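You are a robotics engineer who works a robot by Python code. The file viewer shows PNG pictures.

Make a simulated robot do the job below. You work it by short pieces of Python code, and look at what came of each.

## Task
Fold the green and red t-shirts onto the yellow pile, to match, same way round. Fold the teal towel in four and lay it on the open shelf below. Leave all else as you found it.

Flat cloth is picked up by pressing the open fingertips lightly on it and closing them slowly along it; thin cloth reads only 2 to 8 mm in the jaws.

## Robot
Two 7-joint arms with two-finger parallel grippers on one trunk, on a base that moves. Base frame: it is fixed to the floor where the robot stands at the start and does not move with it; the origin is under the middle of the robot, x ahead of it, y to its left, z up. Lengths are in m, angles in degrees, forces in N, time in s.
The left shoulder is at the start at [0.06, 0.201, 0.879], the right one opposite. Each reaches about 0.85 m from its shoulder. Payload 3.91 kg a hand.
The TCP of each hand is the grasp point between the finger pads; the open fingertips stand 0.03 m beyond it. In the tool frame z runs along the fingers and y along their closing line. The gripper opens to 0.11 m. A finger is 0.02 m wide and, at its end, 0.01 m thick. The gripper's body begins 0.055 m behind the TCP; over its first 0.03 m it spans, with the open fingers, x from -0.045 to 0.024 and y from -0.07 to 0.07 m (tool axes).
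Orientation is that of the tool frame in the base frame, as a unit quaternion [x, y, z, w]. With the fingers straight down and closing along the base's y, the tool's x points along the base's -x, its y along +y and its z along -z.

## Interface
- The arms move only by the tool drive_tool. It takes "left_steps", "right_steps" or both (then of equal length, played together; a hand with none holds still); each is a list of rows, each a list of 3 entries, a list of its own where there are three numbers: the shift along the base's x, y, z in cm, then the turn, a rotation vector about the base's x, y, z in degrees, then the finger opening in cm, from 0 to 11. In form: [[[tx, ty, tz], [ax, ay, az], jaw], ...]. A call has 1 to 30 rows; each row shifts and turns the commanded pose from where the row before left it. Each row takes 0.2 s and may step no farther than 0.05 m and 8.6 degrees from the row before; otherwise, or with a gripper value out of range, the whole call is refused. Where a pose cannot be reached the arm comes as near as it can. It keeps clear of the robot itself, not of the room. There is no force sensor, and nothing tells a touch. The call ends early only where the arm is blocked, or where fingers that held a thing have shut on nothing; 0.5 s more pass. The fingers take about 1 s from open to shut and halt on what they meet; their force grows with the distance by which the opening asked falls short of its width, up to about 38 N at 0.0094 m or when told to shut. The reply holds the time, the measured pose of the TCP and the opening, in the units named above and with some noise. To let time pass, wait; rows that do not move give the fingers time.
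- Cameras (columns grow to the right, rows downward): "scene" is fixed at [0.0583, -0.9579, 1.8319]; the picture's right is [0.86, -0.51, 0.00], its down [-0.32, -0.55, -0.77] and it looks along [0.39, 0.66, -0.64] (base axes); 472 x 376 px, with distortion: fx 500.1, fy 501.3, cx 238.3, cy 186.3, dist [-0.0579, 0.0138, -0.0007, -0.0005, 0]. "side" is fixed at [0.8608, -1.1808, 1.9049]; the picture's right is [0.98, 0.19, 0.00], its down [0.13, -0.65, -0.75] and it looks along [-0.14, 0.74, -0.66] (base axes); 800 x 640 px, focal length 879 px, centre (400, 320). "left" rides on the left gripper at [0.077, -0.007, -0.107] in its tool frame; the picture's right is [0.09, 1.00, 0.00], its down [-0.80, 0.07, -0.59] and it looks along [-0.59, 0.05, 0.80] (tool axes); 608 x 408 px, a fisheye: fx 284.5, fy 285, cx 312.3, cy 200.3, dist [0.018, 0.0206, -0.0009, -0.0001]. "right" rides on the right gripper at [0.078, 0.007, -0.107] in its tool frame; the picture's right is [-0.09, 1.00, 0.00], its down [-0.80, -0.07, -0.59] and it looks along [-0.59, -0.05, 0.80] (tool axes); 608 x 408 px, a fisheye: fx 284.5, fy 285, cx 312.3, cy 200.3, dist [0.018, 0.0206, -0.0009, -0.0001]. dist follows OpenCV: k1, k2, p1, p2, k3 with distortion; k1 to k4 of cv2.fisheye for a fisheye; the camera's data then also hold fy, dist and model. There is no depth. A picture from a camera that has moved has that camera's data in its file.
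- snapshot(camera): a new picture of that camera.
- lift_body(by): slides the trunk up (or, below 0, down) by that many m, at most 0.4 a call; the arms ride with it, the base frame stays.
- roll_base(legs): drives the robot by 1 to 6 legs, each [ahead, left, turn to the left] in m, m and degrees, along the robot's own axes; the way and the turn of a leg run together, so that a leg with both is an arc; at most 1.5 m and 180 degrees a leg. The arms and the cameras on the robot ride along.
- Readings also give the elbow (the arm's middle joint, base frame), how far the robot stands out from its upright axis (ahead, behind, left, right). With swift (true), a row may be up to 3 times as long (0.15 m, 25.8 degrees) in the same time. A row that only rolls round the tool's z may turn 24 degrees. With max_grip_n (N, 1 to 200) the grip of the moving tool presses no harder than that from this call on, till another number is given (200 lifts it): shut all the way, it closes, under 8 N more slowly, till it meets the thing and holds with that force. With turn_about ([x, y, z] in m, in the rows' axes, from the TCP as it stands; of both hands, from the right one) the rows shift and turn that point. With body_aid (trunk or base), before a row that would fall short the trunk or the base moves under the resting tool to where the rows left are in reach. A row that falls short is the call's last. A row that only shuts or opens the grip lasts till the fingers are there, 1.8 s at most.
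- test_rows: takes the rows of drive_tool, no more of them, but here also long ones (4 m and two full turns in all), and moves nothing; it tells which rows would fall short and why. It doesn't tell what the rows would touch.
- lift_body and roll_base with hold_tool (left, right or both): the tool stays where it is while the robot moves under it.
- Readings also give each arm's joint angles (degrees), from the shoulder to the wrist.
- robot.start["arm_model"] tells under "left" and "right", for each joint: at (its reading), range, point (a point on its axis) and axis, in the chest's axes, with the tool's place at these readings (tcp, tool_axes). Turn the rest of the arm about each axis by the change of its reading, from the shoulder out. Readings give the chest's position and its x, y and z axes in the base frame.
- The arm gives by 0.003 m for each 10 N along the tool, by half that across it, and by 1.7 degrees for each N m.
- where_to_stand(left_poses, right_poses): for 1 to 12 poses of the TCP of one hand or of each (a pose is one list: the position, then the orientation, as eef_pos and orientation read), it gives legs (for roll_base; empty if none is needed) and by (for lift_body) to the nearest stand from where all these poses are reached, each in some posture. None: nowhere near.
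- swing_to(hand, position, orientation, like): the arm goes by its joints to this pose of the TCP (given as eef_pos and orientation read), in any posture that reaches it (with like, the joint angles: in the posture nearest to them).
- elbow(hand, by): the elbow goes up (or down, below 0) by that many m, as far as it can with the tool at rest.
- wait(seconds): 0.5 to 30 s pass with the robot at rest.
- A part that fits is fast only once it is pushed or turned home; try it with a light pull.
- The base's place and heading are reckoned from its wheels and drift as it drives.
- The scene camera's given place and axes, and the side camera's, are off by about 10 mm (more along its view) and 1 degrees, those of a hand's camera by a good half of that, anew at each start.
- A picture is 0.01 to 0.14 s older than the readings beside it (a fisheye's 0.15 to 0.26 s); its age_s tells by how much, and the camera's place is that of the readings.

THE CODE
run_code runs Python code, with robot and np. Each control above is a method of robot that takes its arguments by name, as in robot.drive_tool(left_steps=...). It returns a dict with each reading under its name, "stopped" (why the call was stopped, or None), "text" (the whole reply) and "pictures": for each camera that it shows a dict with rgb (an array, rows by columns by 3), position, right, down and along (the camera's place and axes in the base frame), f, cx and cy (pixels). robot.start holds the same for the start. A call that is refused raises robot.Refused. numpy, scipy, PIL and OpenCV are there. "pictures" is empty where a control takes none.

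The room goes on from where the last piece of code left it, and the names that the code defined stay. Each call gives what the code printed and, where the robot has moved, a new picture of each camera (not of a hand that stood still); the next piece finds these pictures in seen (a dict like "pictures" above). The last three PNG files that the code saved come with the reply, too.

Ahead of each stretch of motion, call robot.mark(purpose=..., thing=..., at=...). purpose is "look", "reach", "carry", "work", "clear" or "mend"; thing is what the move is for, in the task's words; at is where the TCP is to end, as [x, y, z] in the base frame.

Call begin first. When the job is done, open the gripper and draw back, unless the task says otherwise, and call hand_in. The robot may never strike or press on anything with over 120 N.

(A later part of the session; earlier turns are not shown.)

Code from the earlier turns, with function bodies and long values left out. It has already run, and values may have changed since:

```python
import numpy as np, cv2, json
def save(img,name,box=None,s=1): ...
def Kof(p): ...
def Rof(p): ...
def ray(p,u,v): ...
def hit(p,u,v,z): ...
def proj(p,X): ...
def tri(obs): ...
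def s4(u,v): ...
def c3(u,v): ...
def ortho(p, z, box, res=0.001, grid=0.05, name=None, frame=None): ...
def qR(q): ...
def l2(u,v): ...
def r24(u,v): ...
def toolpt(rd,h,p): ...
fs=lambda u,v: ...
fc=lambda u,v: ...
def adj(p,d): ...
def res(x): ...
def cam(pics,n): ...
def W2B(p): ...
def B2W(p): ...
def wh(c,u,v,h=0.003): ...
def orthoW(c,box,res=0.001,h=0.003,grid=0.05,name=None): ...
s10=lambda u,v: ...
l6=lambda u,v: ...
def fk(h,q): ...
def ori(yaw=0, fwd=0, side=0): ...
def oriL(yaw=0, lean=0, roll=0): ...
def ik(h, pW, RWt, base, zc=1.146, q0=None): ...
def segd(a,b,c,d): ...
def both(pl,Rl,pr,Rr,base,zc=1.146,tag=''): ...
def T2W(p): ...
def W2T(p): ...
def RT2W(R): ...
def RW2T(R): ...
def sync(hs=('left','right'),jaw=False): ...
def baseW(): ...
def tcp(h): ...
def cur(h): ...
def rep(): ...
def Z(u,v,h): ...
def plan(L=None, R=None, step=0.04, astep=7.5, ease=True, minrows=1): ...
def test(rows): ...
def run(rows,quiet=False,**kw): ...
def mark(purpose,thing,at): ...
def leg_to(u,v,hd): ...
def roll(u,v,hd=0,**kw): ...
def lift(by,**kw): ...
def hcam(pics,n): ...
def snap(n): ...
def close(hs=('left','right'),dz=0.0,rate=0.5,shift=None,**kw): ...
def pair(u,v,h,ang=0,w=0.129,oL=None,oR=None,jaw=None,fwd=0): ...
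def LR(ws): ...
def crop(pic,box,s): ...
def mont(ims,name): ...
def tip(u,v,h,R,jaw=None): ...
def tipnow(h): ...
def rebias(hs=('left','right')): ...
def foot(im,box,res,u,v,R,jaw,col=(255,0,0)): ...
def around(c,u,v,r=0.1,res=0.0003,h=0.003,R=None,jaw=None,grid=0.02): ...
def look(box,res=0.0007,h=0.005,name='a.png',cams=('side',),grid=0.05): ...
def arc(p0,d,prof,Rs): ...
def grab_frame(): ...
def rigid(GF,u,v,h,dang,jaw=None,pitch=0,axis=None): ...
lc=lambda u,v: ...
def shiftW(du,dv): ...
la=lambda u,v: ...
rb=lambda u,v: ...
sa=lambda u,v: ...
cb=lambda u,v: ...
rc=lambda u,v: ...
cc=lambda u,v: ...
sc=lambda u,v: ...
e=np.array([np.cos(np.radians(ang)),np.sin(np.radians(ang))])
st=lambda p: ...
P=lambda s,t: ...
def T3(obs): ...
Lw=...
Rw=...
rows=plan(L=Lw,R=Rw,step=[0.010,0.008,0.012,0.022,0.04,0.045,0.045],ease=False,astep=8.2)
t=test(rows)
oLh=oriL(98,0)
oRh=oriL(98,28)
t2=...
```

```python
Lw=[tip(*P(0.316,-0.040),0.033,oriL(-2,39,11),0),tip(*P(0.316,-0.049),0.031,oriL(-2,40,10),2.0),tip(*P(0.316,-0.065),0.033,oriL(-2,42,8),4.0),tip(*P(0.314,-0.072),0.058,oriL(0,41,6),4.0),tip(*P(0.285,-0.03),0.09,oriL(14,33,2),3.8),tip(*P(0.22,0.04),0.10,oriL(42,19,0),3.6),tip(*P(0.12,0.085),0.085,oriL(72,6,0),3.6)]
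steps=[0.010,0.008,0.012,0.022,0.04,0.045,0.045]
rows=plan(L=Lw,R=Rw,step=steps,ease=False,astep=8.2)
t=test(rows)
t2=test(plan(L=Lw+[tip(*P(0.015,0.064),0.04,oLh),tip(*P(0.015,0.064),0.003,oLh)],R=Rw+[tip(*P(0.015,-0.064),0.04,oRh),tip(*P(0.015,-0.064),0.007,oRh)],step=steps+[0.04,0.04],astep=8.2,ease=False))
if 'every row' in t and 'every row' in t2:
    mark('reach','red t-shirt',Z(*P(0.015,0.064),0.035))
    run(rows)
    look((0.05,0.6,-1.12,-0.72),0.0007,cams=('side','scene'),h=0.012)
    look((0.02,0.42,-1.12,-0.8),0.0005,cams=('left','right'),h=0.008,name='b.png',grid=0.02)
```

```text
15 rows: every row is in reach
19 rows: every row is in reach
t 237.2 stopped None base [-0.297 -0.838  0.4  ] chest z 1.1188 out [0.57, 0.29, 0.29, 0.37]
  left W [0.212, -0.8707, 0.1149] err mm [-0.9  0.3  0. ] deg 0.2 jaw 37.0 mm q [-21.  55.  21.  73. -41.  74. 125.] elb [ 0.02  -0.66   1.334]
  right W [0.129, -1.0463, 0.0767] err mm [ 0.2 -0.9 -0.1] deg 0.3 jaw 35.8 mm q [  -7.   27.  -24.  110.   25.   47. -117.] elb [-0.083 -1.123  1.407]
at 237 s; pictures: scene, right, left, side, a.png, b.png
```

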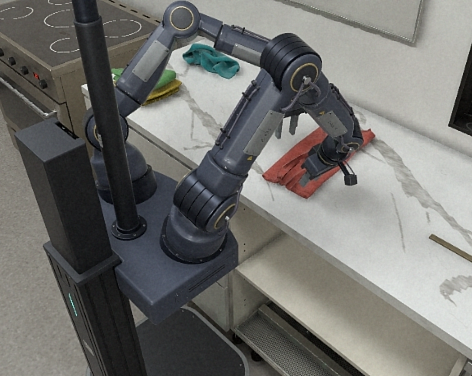

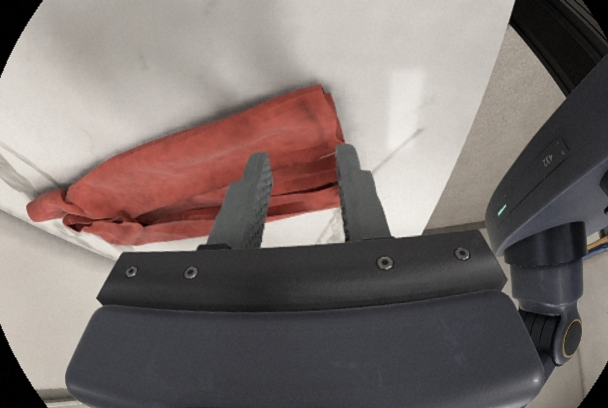

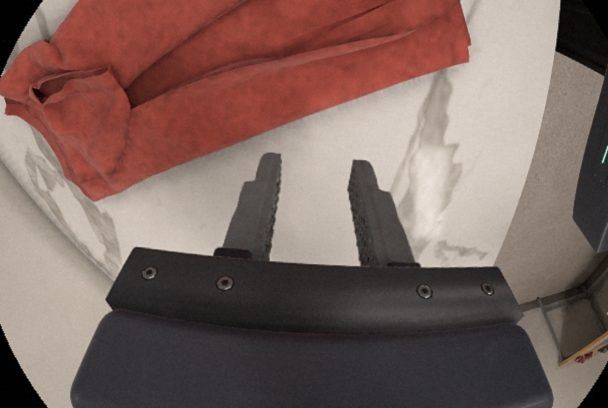

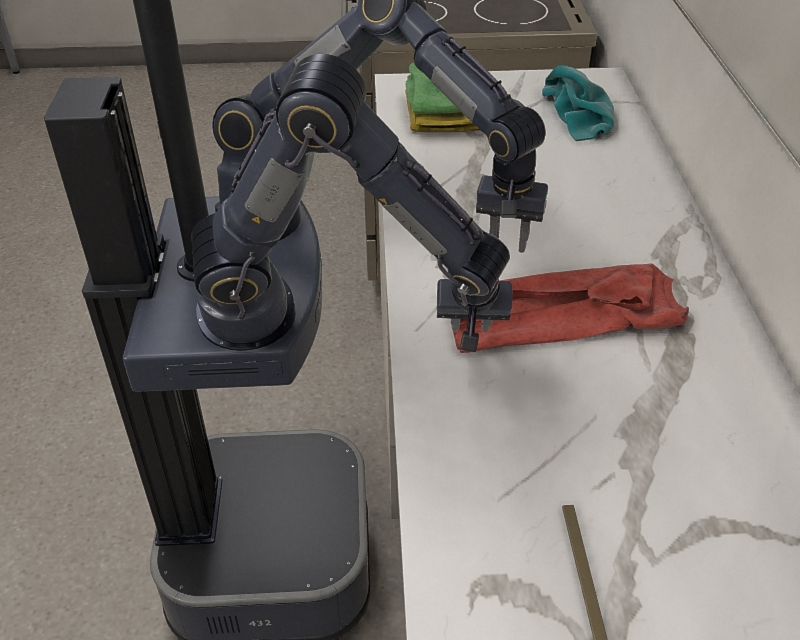

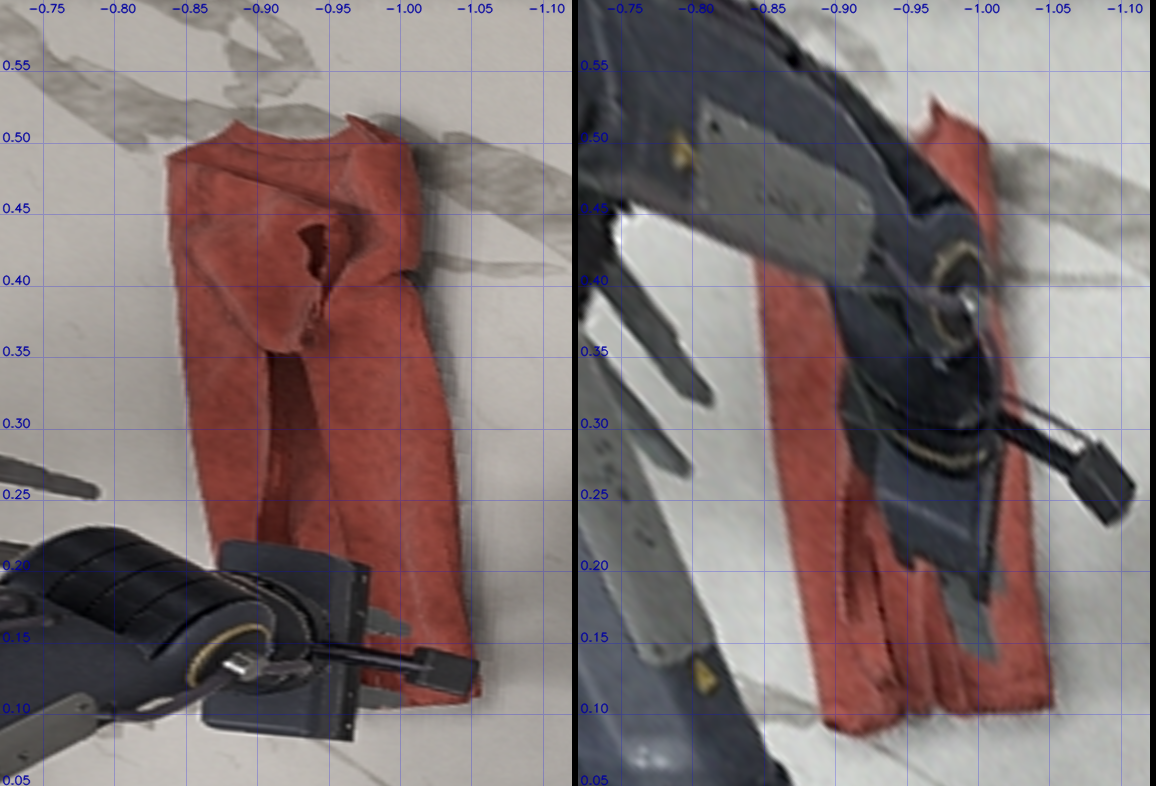

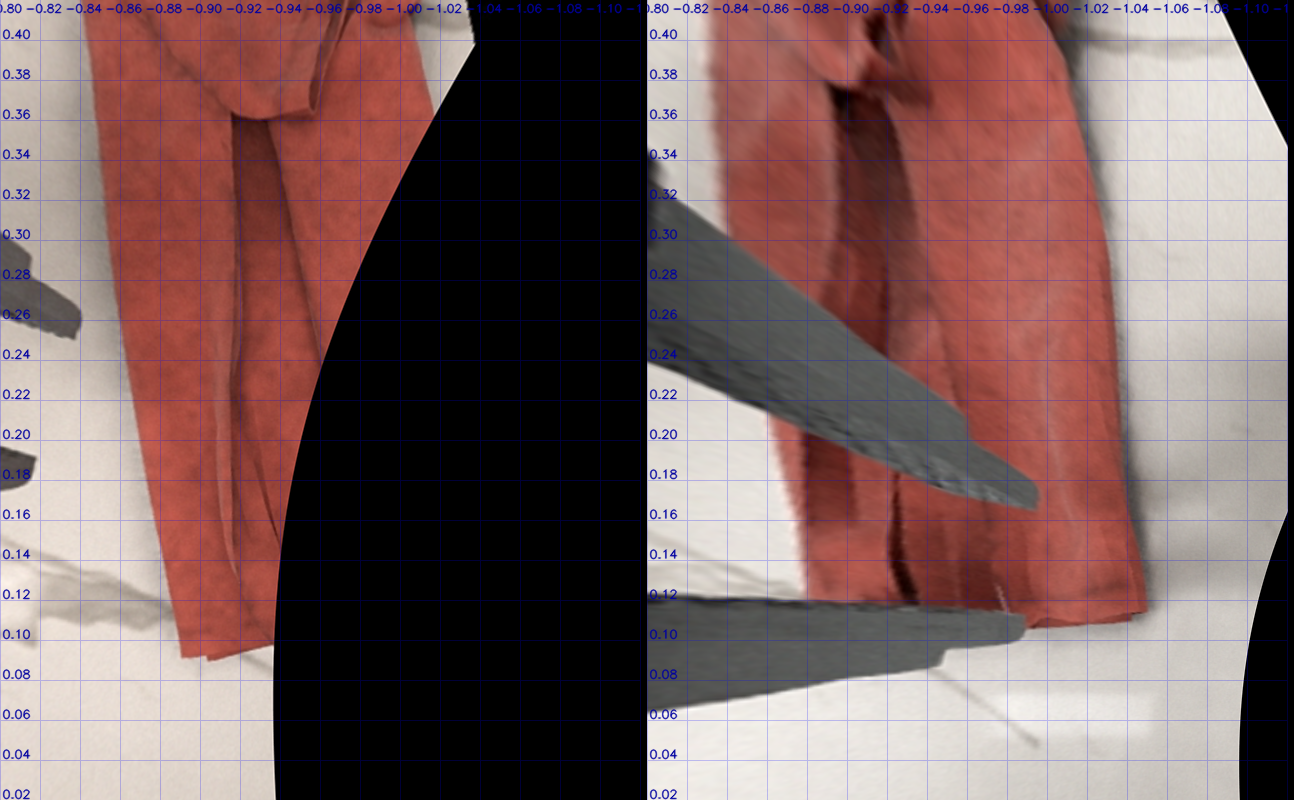

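```python
pLh=np.array([0.108,-0.907]); pRh=np.array([0.126,-1.029])
oLh=oriL(97,0); oRh=oriL(97,28)
rows=plan(L=[tip(0.135,-0.895,0.055,oriL(90,1),3.6),tip(*pLh,0.034,oLh,3.6)],R=[tip(0.127,-1.031,0.04,oriL(93,28),3.6),tip(*pRh,0.032,oRh,3.6)],step=[0.04,0.025])
t=test(rows)
if 'every row' in t:
    run(rows)
    L1=snap('left');R1=snap('right')
    mont([around(L1,*pLh,R=oLh,jaw=3.6,h=0.007),around(R1,*pRh,R=oRh,jaw=3.6,h=0.007)],'a.png')
```

```text
5 rows: every row is in reach
t 238.7 stopped None base [-0.297 -0.838  0.4  ] chest z 1.1186 out [0.49, 0.29, 0.29, 0.37]
  left W [0.1073, -0.9069, 0.0639] err mm [-0.7  0.1 -0.1] deg 0.3 jaw 37.0 mm q [-27.  52.  17.  94. -36.  55. 162.] elb [-0.004 -0.676  1.357]
  right W [0.1278, -1.0432, 0.0585] err mm [ 0.  -0.2 -0. ] deg 0.4 jaw 35.8 mm q [  -3.   32.  -21.  106.   23.   51. -127.] elb [-0.058 -1.127  1.391]
at 239 s; pictures: scene, right, left, side, a.png
```

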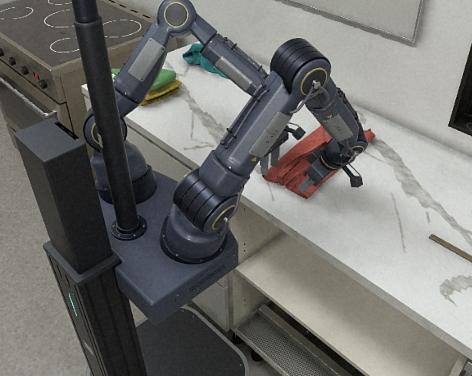

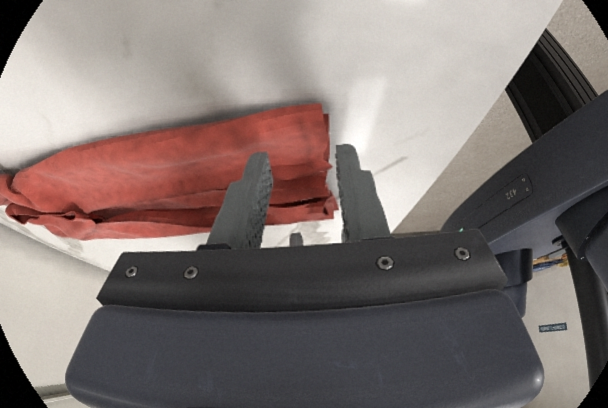

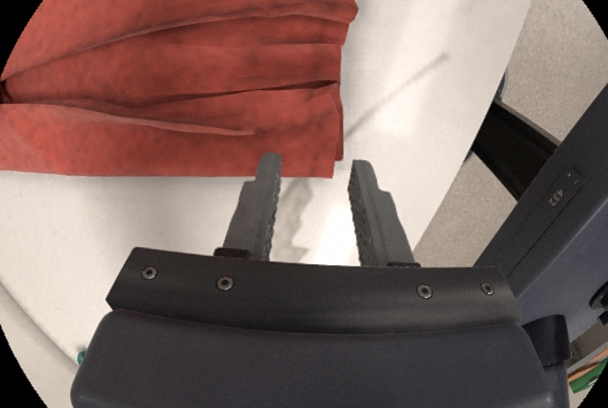

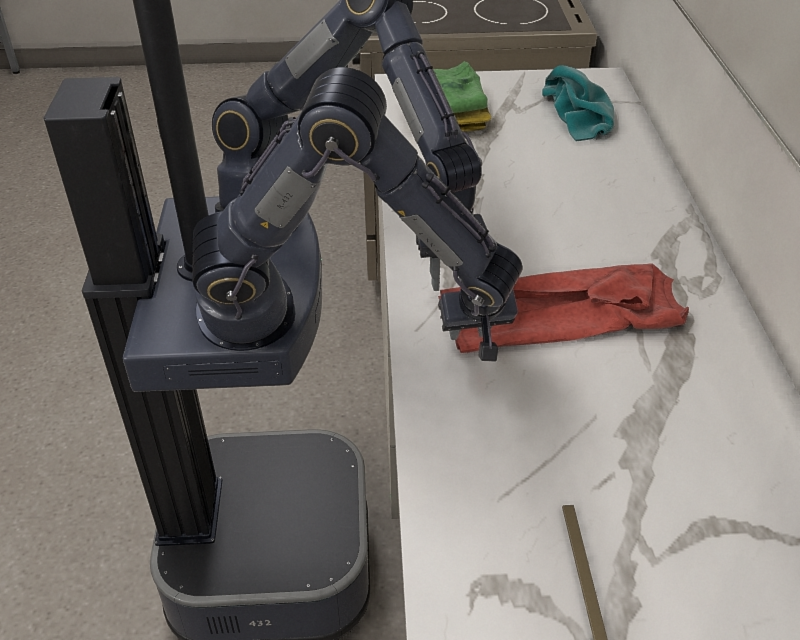

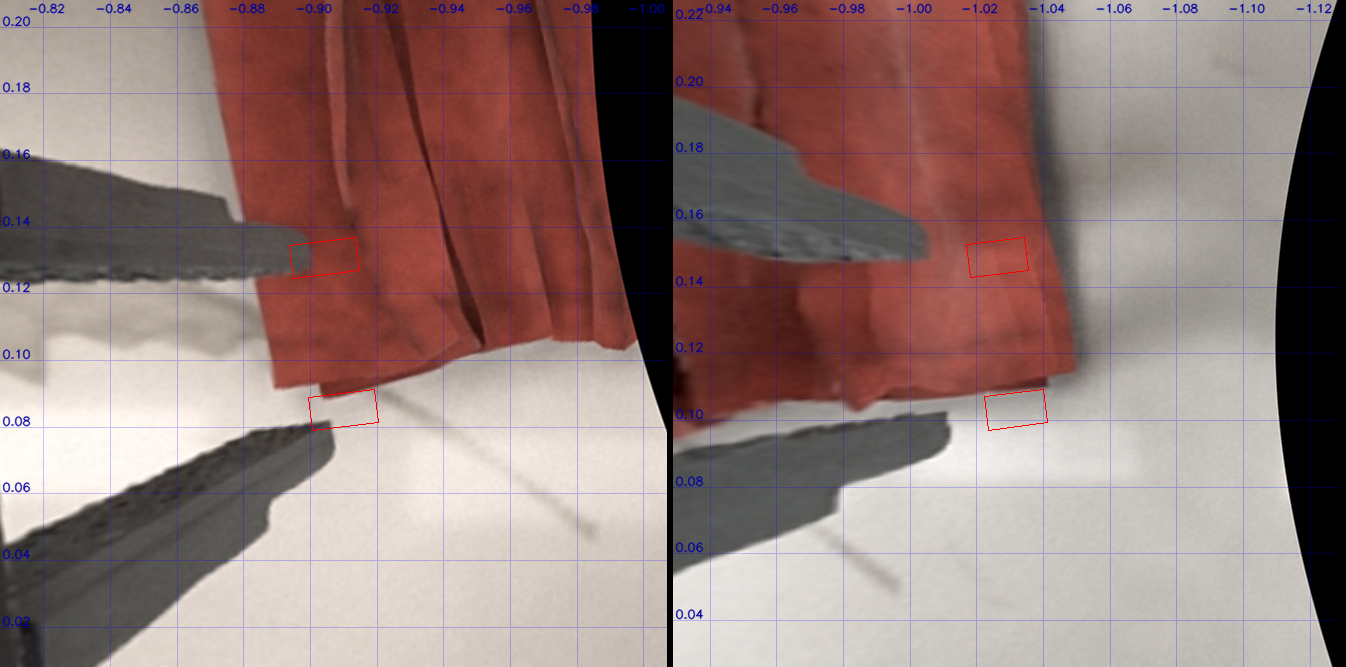

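```python
pLh=np.array([0.1045,-0.908]); pRh=np.array([0.1225,-1.027])
rows=plan(L=[tip(*pLh,0.012,oLh,3.2),tip(*pLh,0.0025,oLh)],R=[tip(*pRh,0.016,oRh,3.2),tip(*pRh,0.0068,oRh)],step=[0.014,0.005])
run(rows,quiet=True)
close(shift={'left':[*(0.009*e),0],'right':[*(0.009*e),0]},rate=0.5)
print(tipnow('left'),tipnow('right'))
mont([crop(snap('left'),(130,0,480,260),2.5),crop(snap('right'),(130,0,480,260),2.5)],'a.png')
GF,G=grab_frame(); print(G,GF['left'][0])
```

```text
t 241.8 stopped None base [-0.297 -0.838  0.4  ] chest z 1.118 out [0.5, 0.29, 0.3, 0.36]
  left W [0.1123, -0.907, 0.0354] err mm [-1.1 -0.3  2.9] deg 0.3 jaw 4.6 mm q [-30.  54.  10.  94. -32.  50. 158.] elb [-0.004 -0.697  1.352]
  right W [0.1329, -1.0407, 0.0352] err mm [-0.2 -0.9  1.9] deg 0.5 jaw 4.3 mm q [  -1.   36.  -19.  106.   25.   48. -129.] elb [-0.04  -1.128  1.377]
[ 0.112 -0.907  0.005] [ 0.131 -1.026  0.009]
[ 0.122 -0.966  0.005] [-0.009  0.06  -0.002]
at 242 s; pictures: scene, right, left, side, a.png
```

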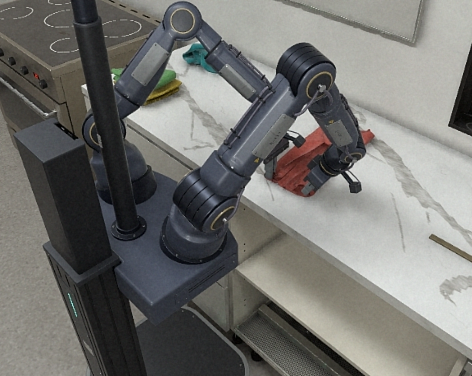

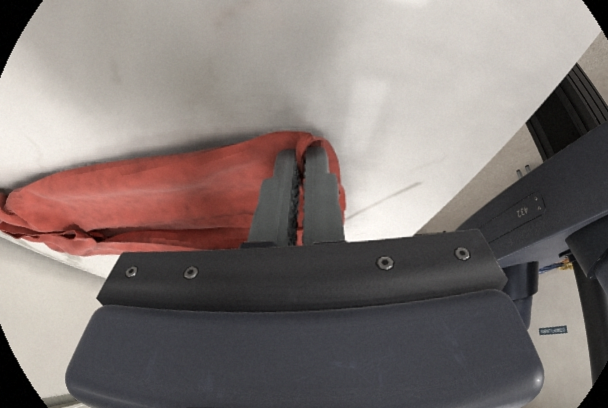

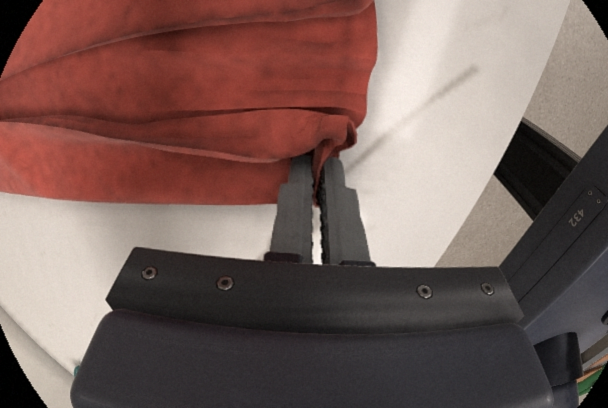

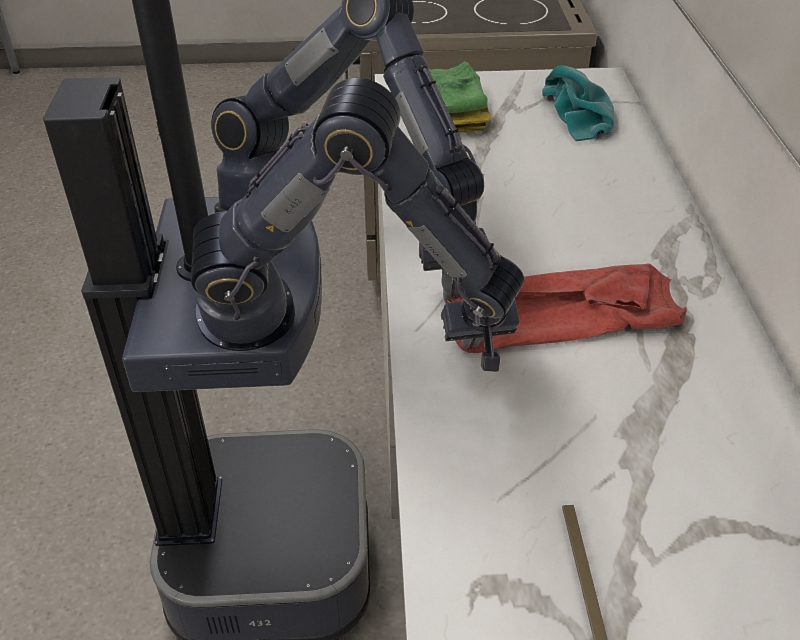

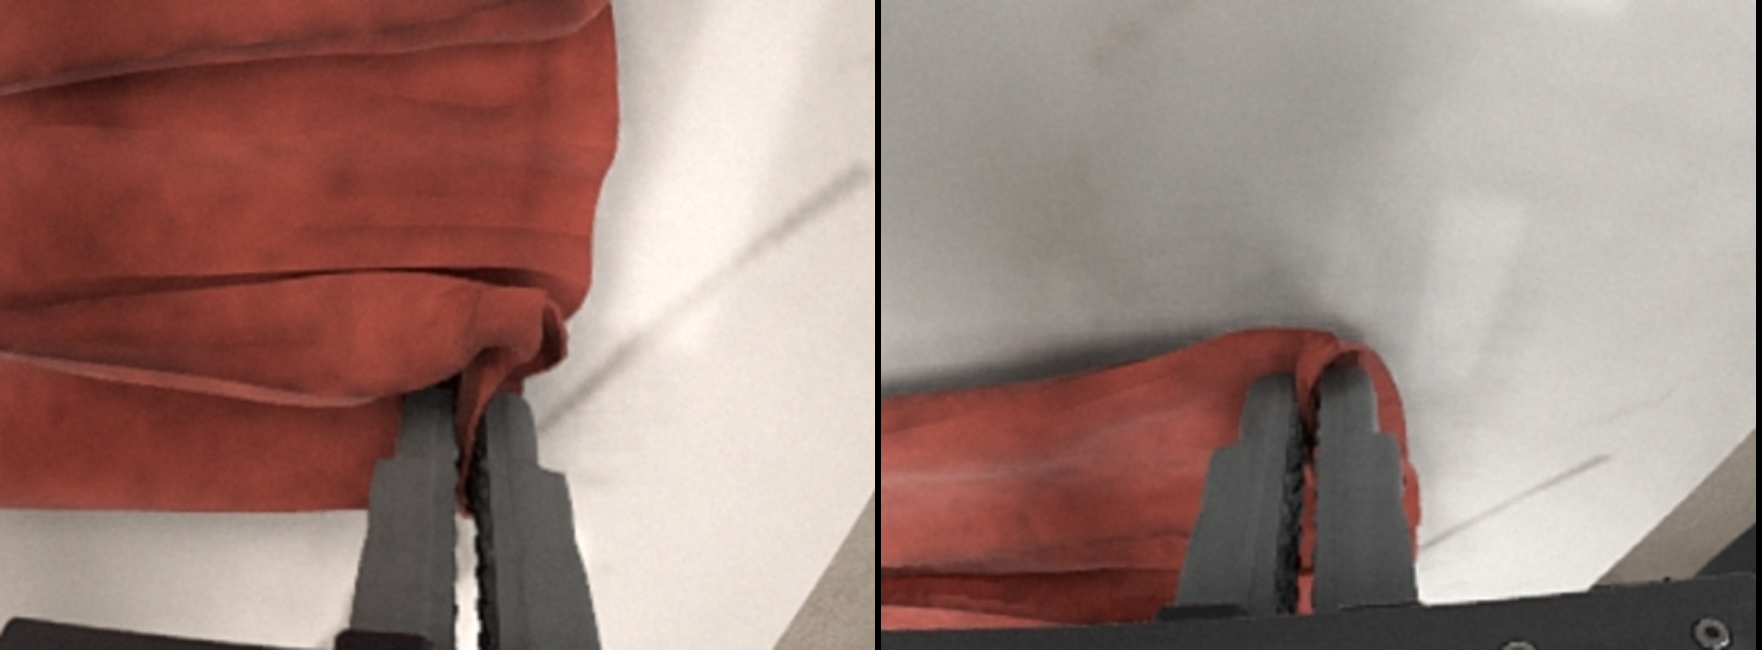

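```python
GF0=GF
def spread(GF,k): return {h:(GF[h][0]*np.array([k,k,1]),GF[h][1]) for h in GF}
GF=spread(GF0,1.10)
ws=[rigid(spread(GF0,1.04),0.118,-0.95,0.013,-3),rigid(GF,0.105,-0.84,0.014,-28),rigid(GF,0.11,-0.74,0.014,-52),rigid(GF,0.135,-0.665,0.016,-74),rigid(GF,0.165,-0.62,0.02,-92),rigid(GF,0.172,-0.605,0.03,-99)]
rows=plan(**LR(ws),step=0.03,astep=6)
t=test(rows); mark('carry','red t-shirt',ws[-1][0][0])
if 'every row' in t:
    run(rows); look((-0.03,0.5,-1.15,-0.45),0.0008,cams=('side','scene'),h=0.012)
```

```text
18 rows: every row is in reach
t 246.8 stopped None base [-0.297 -0.838  0.4  ] chest z 1.118 out [0.59, 0.29, 0.43, 0.3]
  left W [0.2381, -0.6056, 0.058] err mm [-0.1 -0.1  0.1] deg 0.4 jaw 4.2 mm q [ 18.  46.  28.  85. -45.  63.  25.] elb [-0.012 -0.482  1.315]
  right W [0.0918, -0.6026, 0.0592] err mm [0.  1.4 0.5] deg 0.1 jaw 4.0 mm q [-52.  67.  14.  81. 117. -56. -78.] elb [-0.047 -0.854  1.328]
at 247 s; pictures: scene, right, left, side, a.png
```

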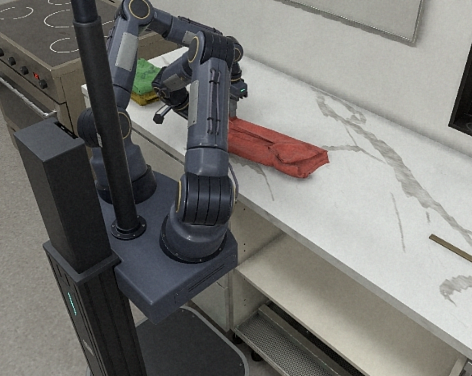

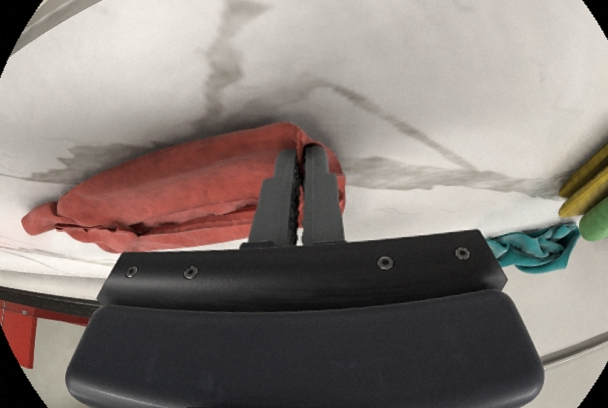

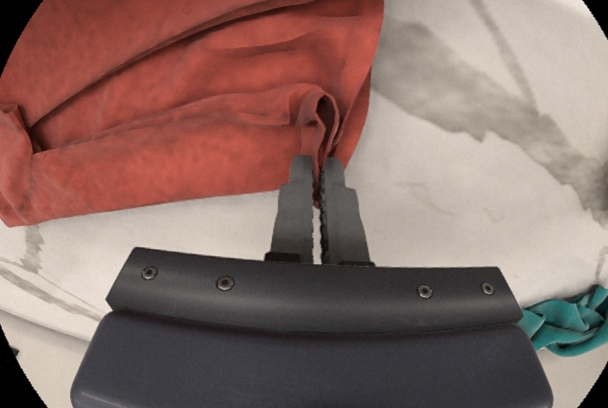

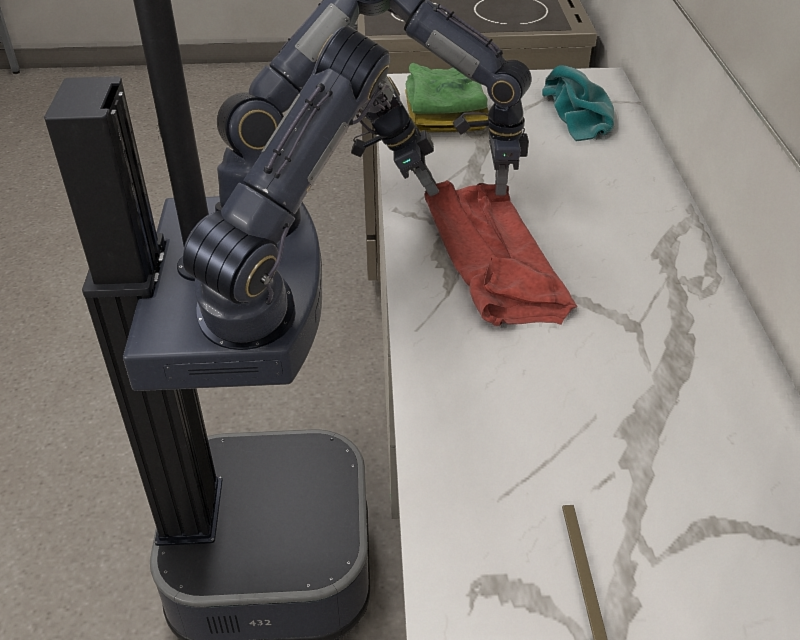

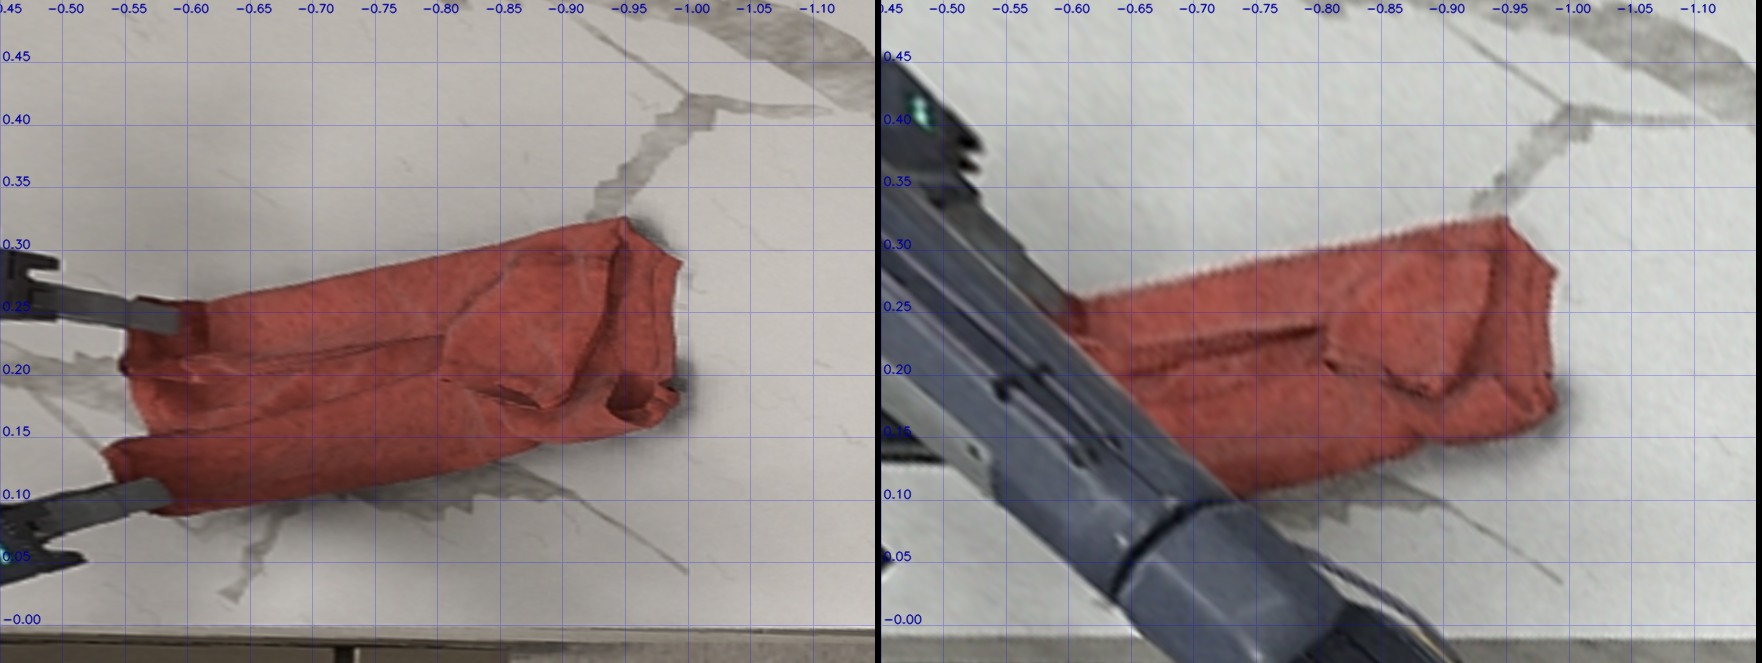

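```python
ws=[rigid(GF,0.174,-0.608,0.07,-100),rigid(GF,0.174,-0.625,0.125,-100),rigid(GF,0.172,-0.655,0.172,-99.5)]
rows=plan(**LR(ws),step=0.035,astep=6)
t=test(rows)
t2=test(plan(**LR(ws+[rigid(GF,0.168,-0.60,0.135,-98.5),rigid(GF,0.168,-0.563,0.07,-98.5)]),step=0.035))
if 'every row' in t and 'every row' in t2:
    mark('carry','red t-shirt',Z(0.235,-0.25,0.2))
    run(rows,quiet=True)
    roll(-0.297,-0.432,0)
    look((-0.03,0.45,-0.75,0.0),0.0008,cams=('side','scene'),h=0.02)
```

```text
6 rows: every row is in reach
10 rows: every row is in reach
t 251.5 stopped None base [-0.297 -0.434 -0.8  ] chest z 1.1183 out [0.59, 0.29, 0.4, 0.3]
  left W [0.244, -0.2639, 0.2008] err mm [0. 0. 0.] deg 0.0 jaw 4.2 mm q [  9.  38.  33.  75. -39.  82.  26.] elb [-0.027 -0.113  1.36 ]
  right W [0.0986, -0.2572, 0.2014] err mm [0. 0. 0.] deg 0.0 jaw 4.0 mm q [-48.  48.  20.  84. 126. -68. -89.] elb [-0.07  -0.538  1.395]
at 252 s; pictures: scene, right, left, side, a.png
```

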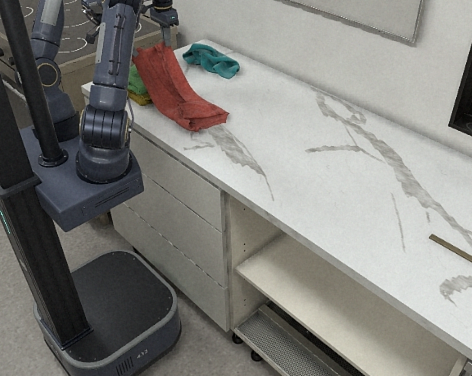

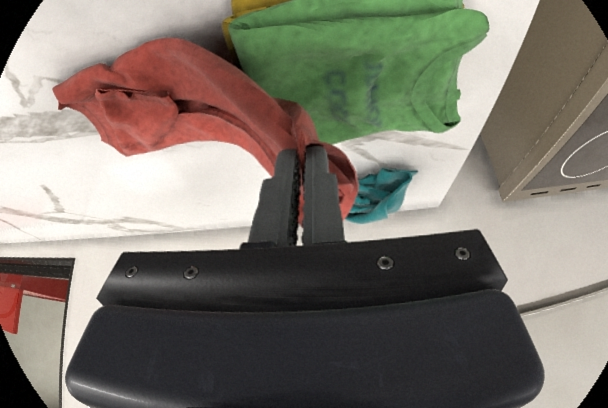

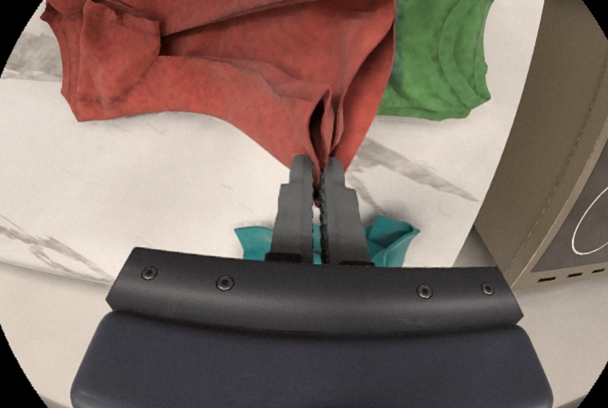

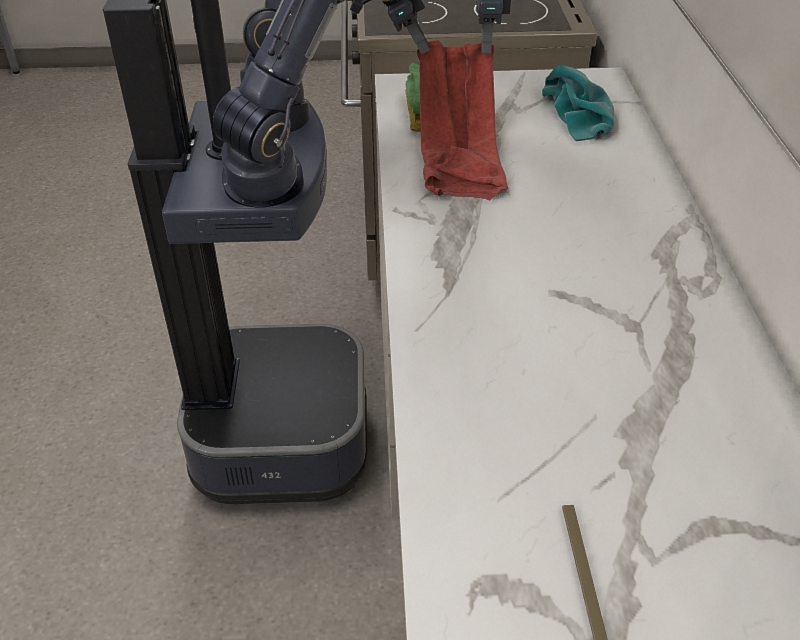

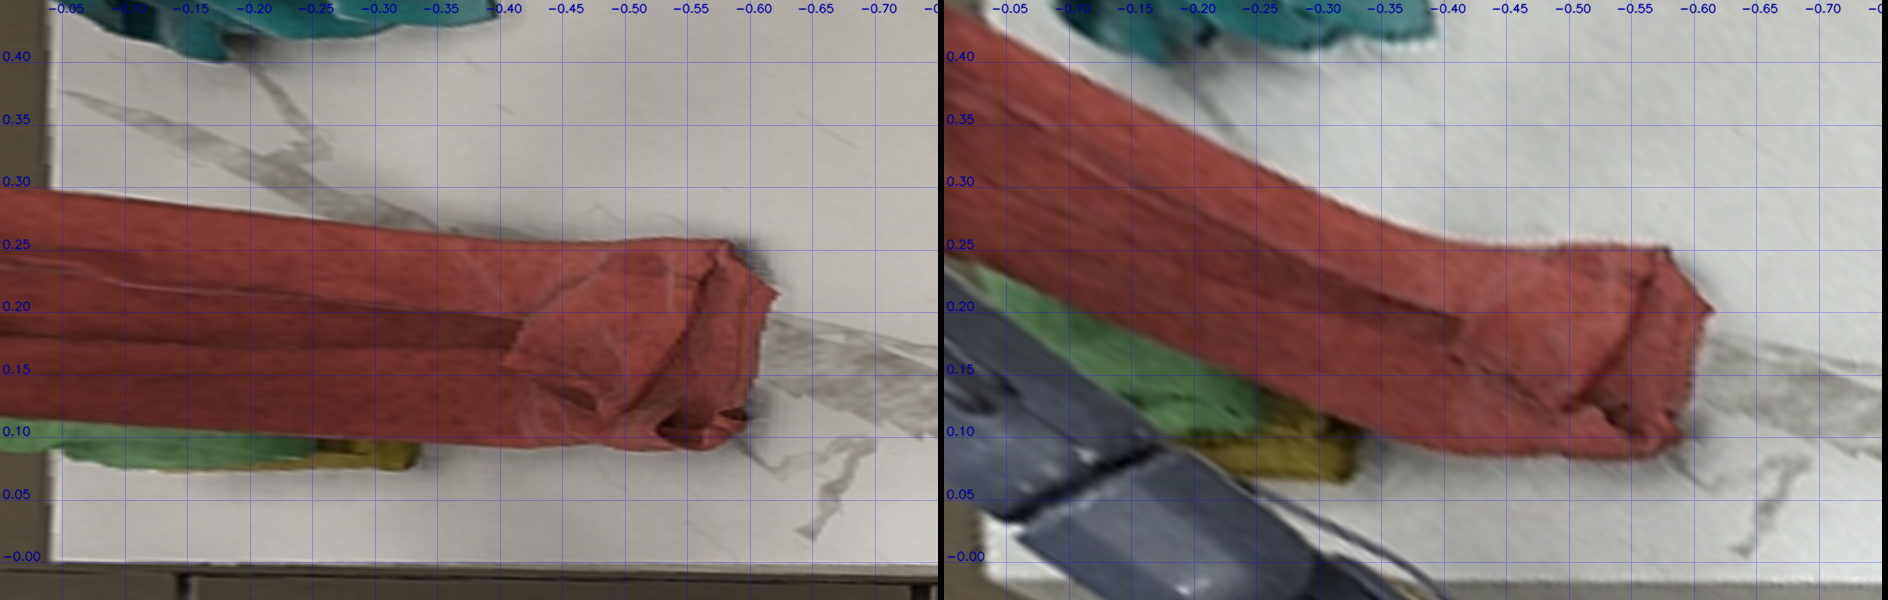

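```python
L1=snap('left');R1=snap('right');S1=snap('side');C1=snap('scene')
mont([crop(L1,(360,0,540,150),5),crop(R1,(200,0,520,160),3)],'a.png')
mont([orthoW(L1,(0.04,0.32,-0.36,0.02),0.0005,0.058,0.02),orthoW(R1,(0.04,0.32,-0.36,0.02),0.0005,0.058,0.02)],'b.png')
```

```text
at 252 s; pictures: a.png, b.png
```

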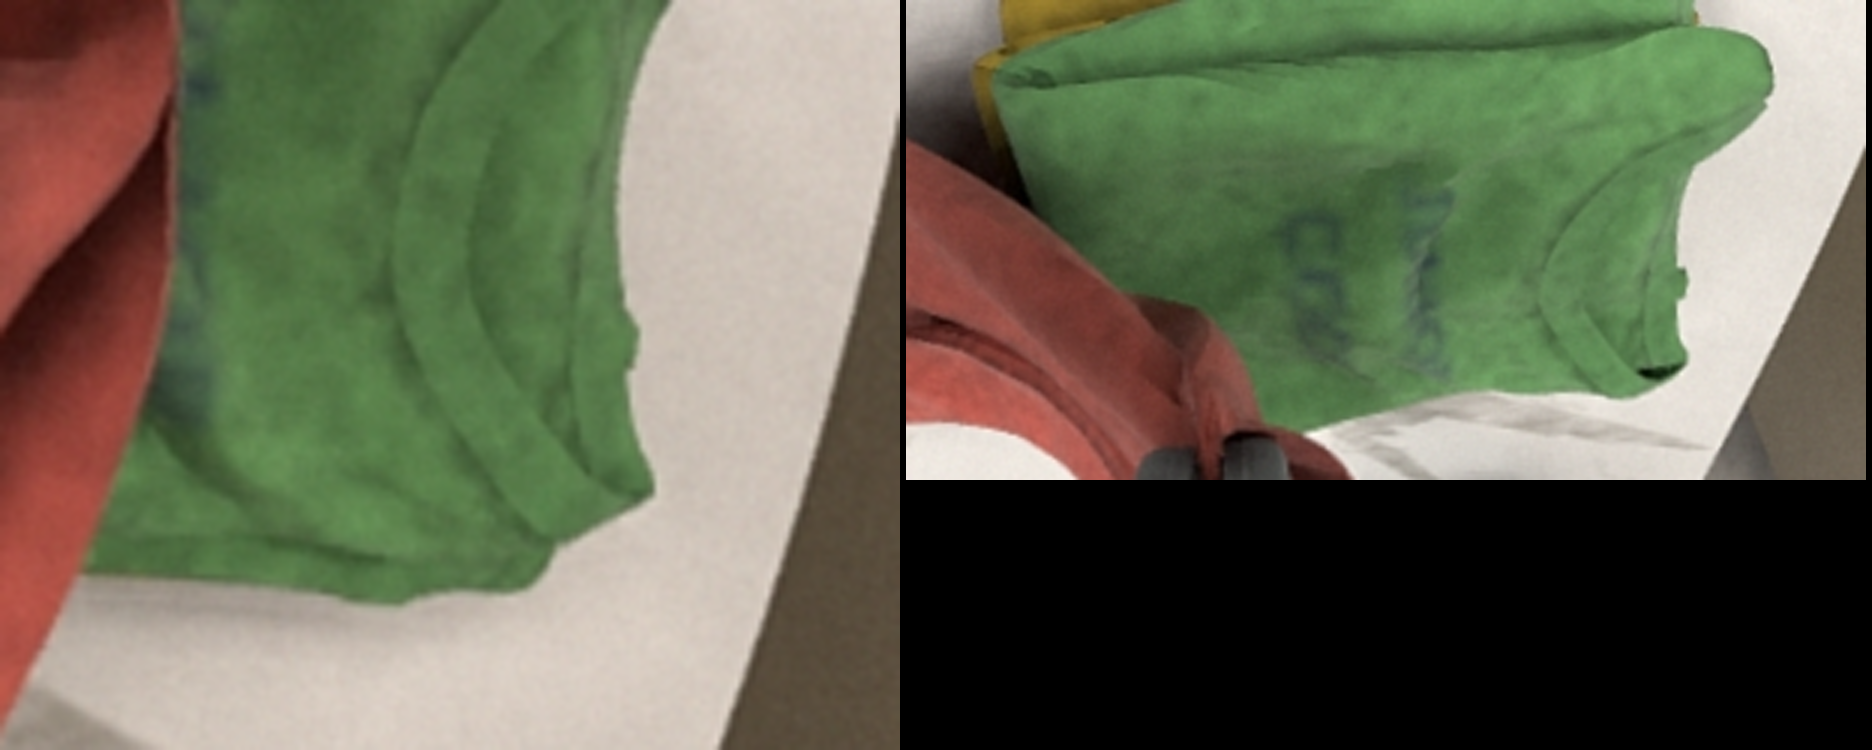

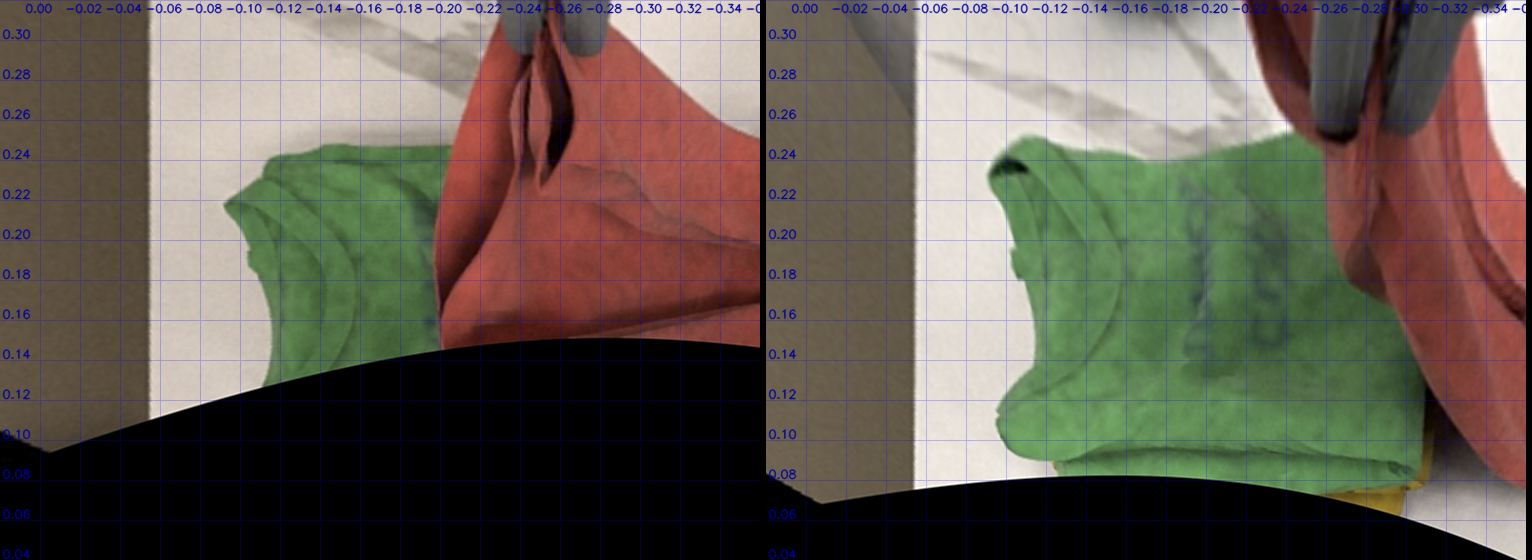

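```python
GF,G=grab_frame(); print(G,GF['left'][0])
da=-np.degrees(np.arctan2(GF['left'][0][1],GF['left'][0][0])); print(da)
ws=[rigid(GF,0.172,-0.208,0.155,da*0.5),rigid(GF,0.168,-0.170,0.112,da),rigid(GF,0.166,-0.156,0.078,da)]
rows=plan(**LR(ws),step=[0.025,0.022,0.014])
t=test(rows); mark('carry','red t-shirt',ws[-1][0][0])
if 'every row' in t:
    run(rows); look((-0.03,0.35,-0.65,0.0),0.0008,cams=('side','scene'),h=0.06)
    mont([crop(snap('side'),(380,20,540,200),5),crop(snap('scene'),(100,30,240,150),7)],'b.png')
```

```text
[ 0.178 -0.261  0.173] [ 0.066 -0.003 -0.002]
2.4042258414140965
9 rows: every row is in reach
t 254.7 stopped None base [-0.297 -0.433 -0.8  ] chest z 1.1185 out [0.57, 0.29, 0.45, 0.3]
  left W [0.2316, -0.1551, 0.1053] err mm [-0.1  1.1 -0.7] deg 0.3 jaw 4.2 mm q [ 24.  38.  29.  85. -41.  67.  18.] elb [-0.043 -0.063  1.342]
  right W [0.0856, -0.1562, 0.1061] err mm [-0.6 -0.5 -0.5] deg 0.4 jaw 4.0 mm q [-56.  68.  18.  69. 122. -65. -85.] elb [-0.059 -0.435  1.325]
at 258 s; pictures: scene, right, left, side, a.png, b.png
```

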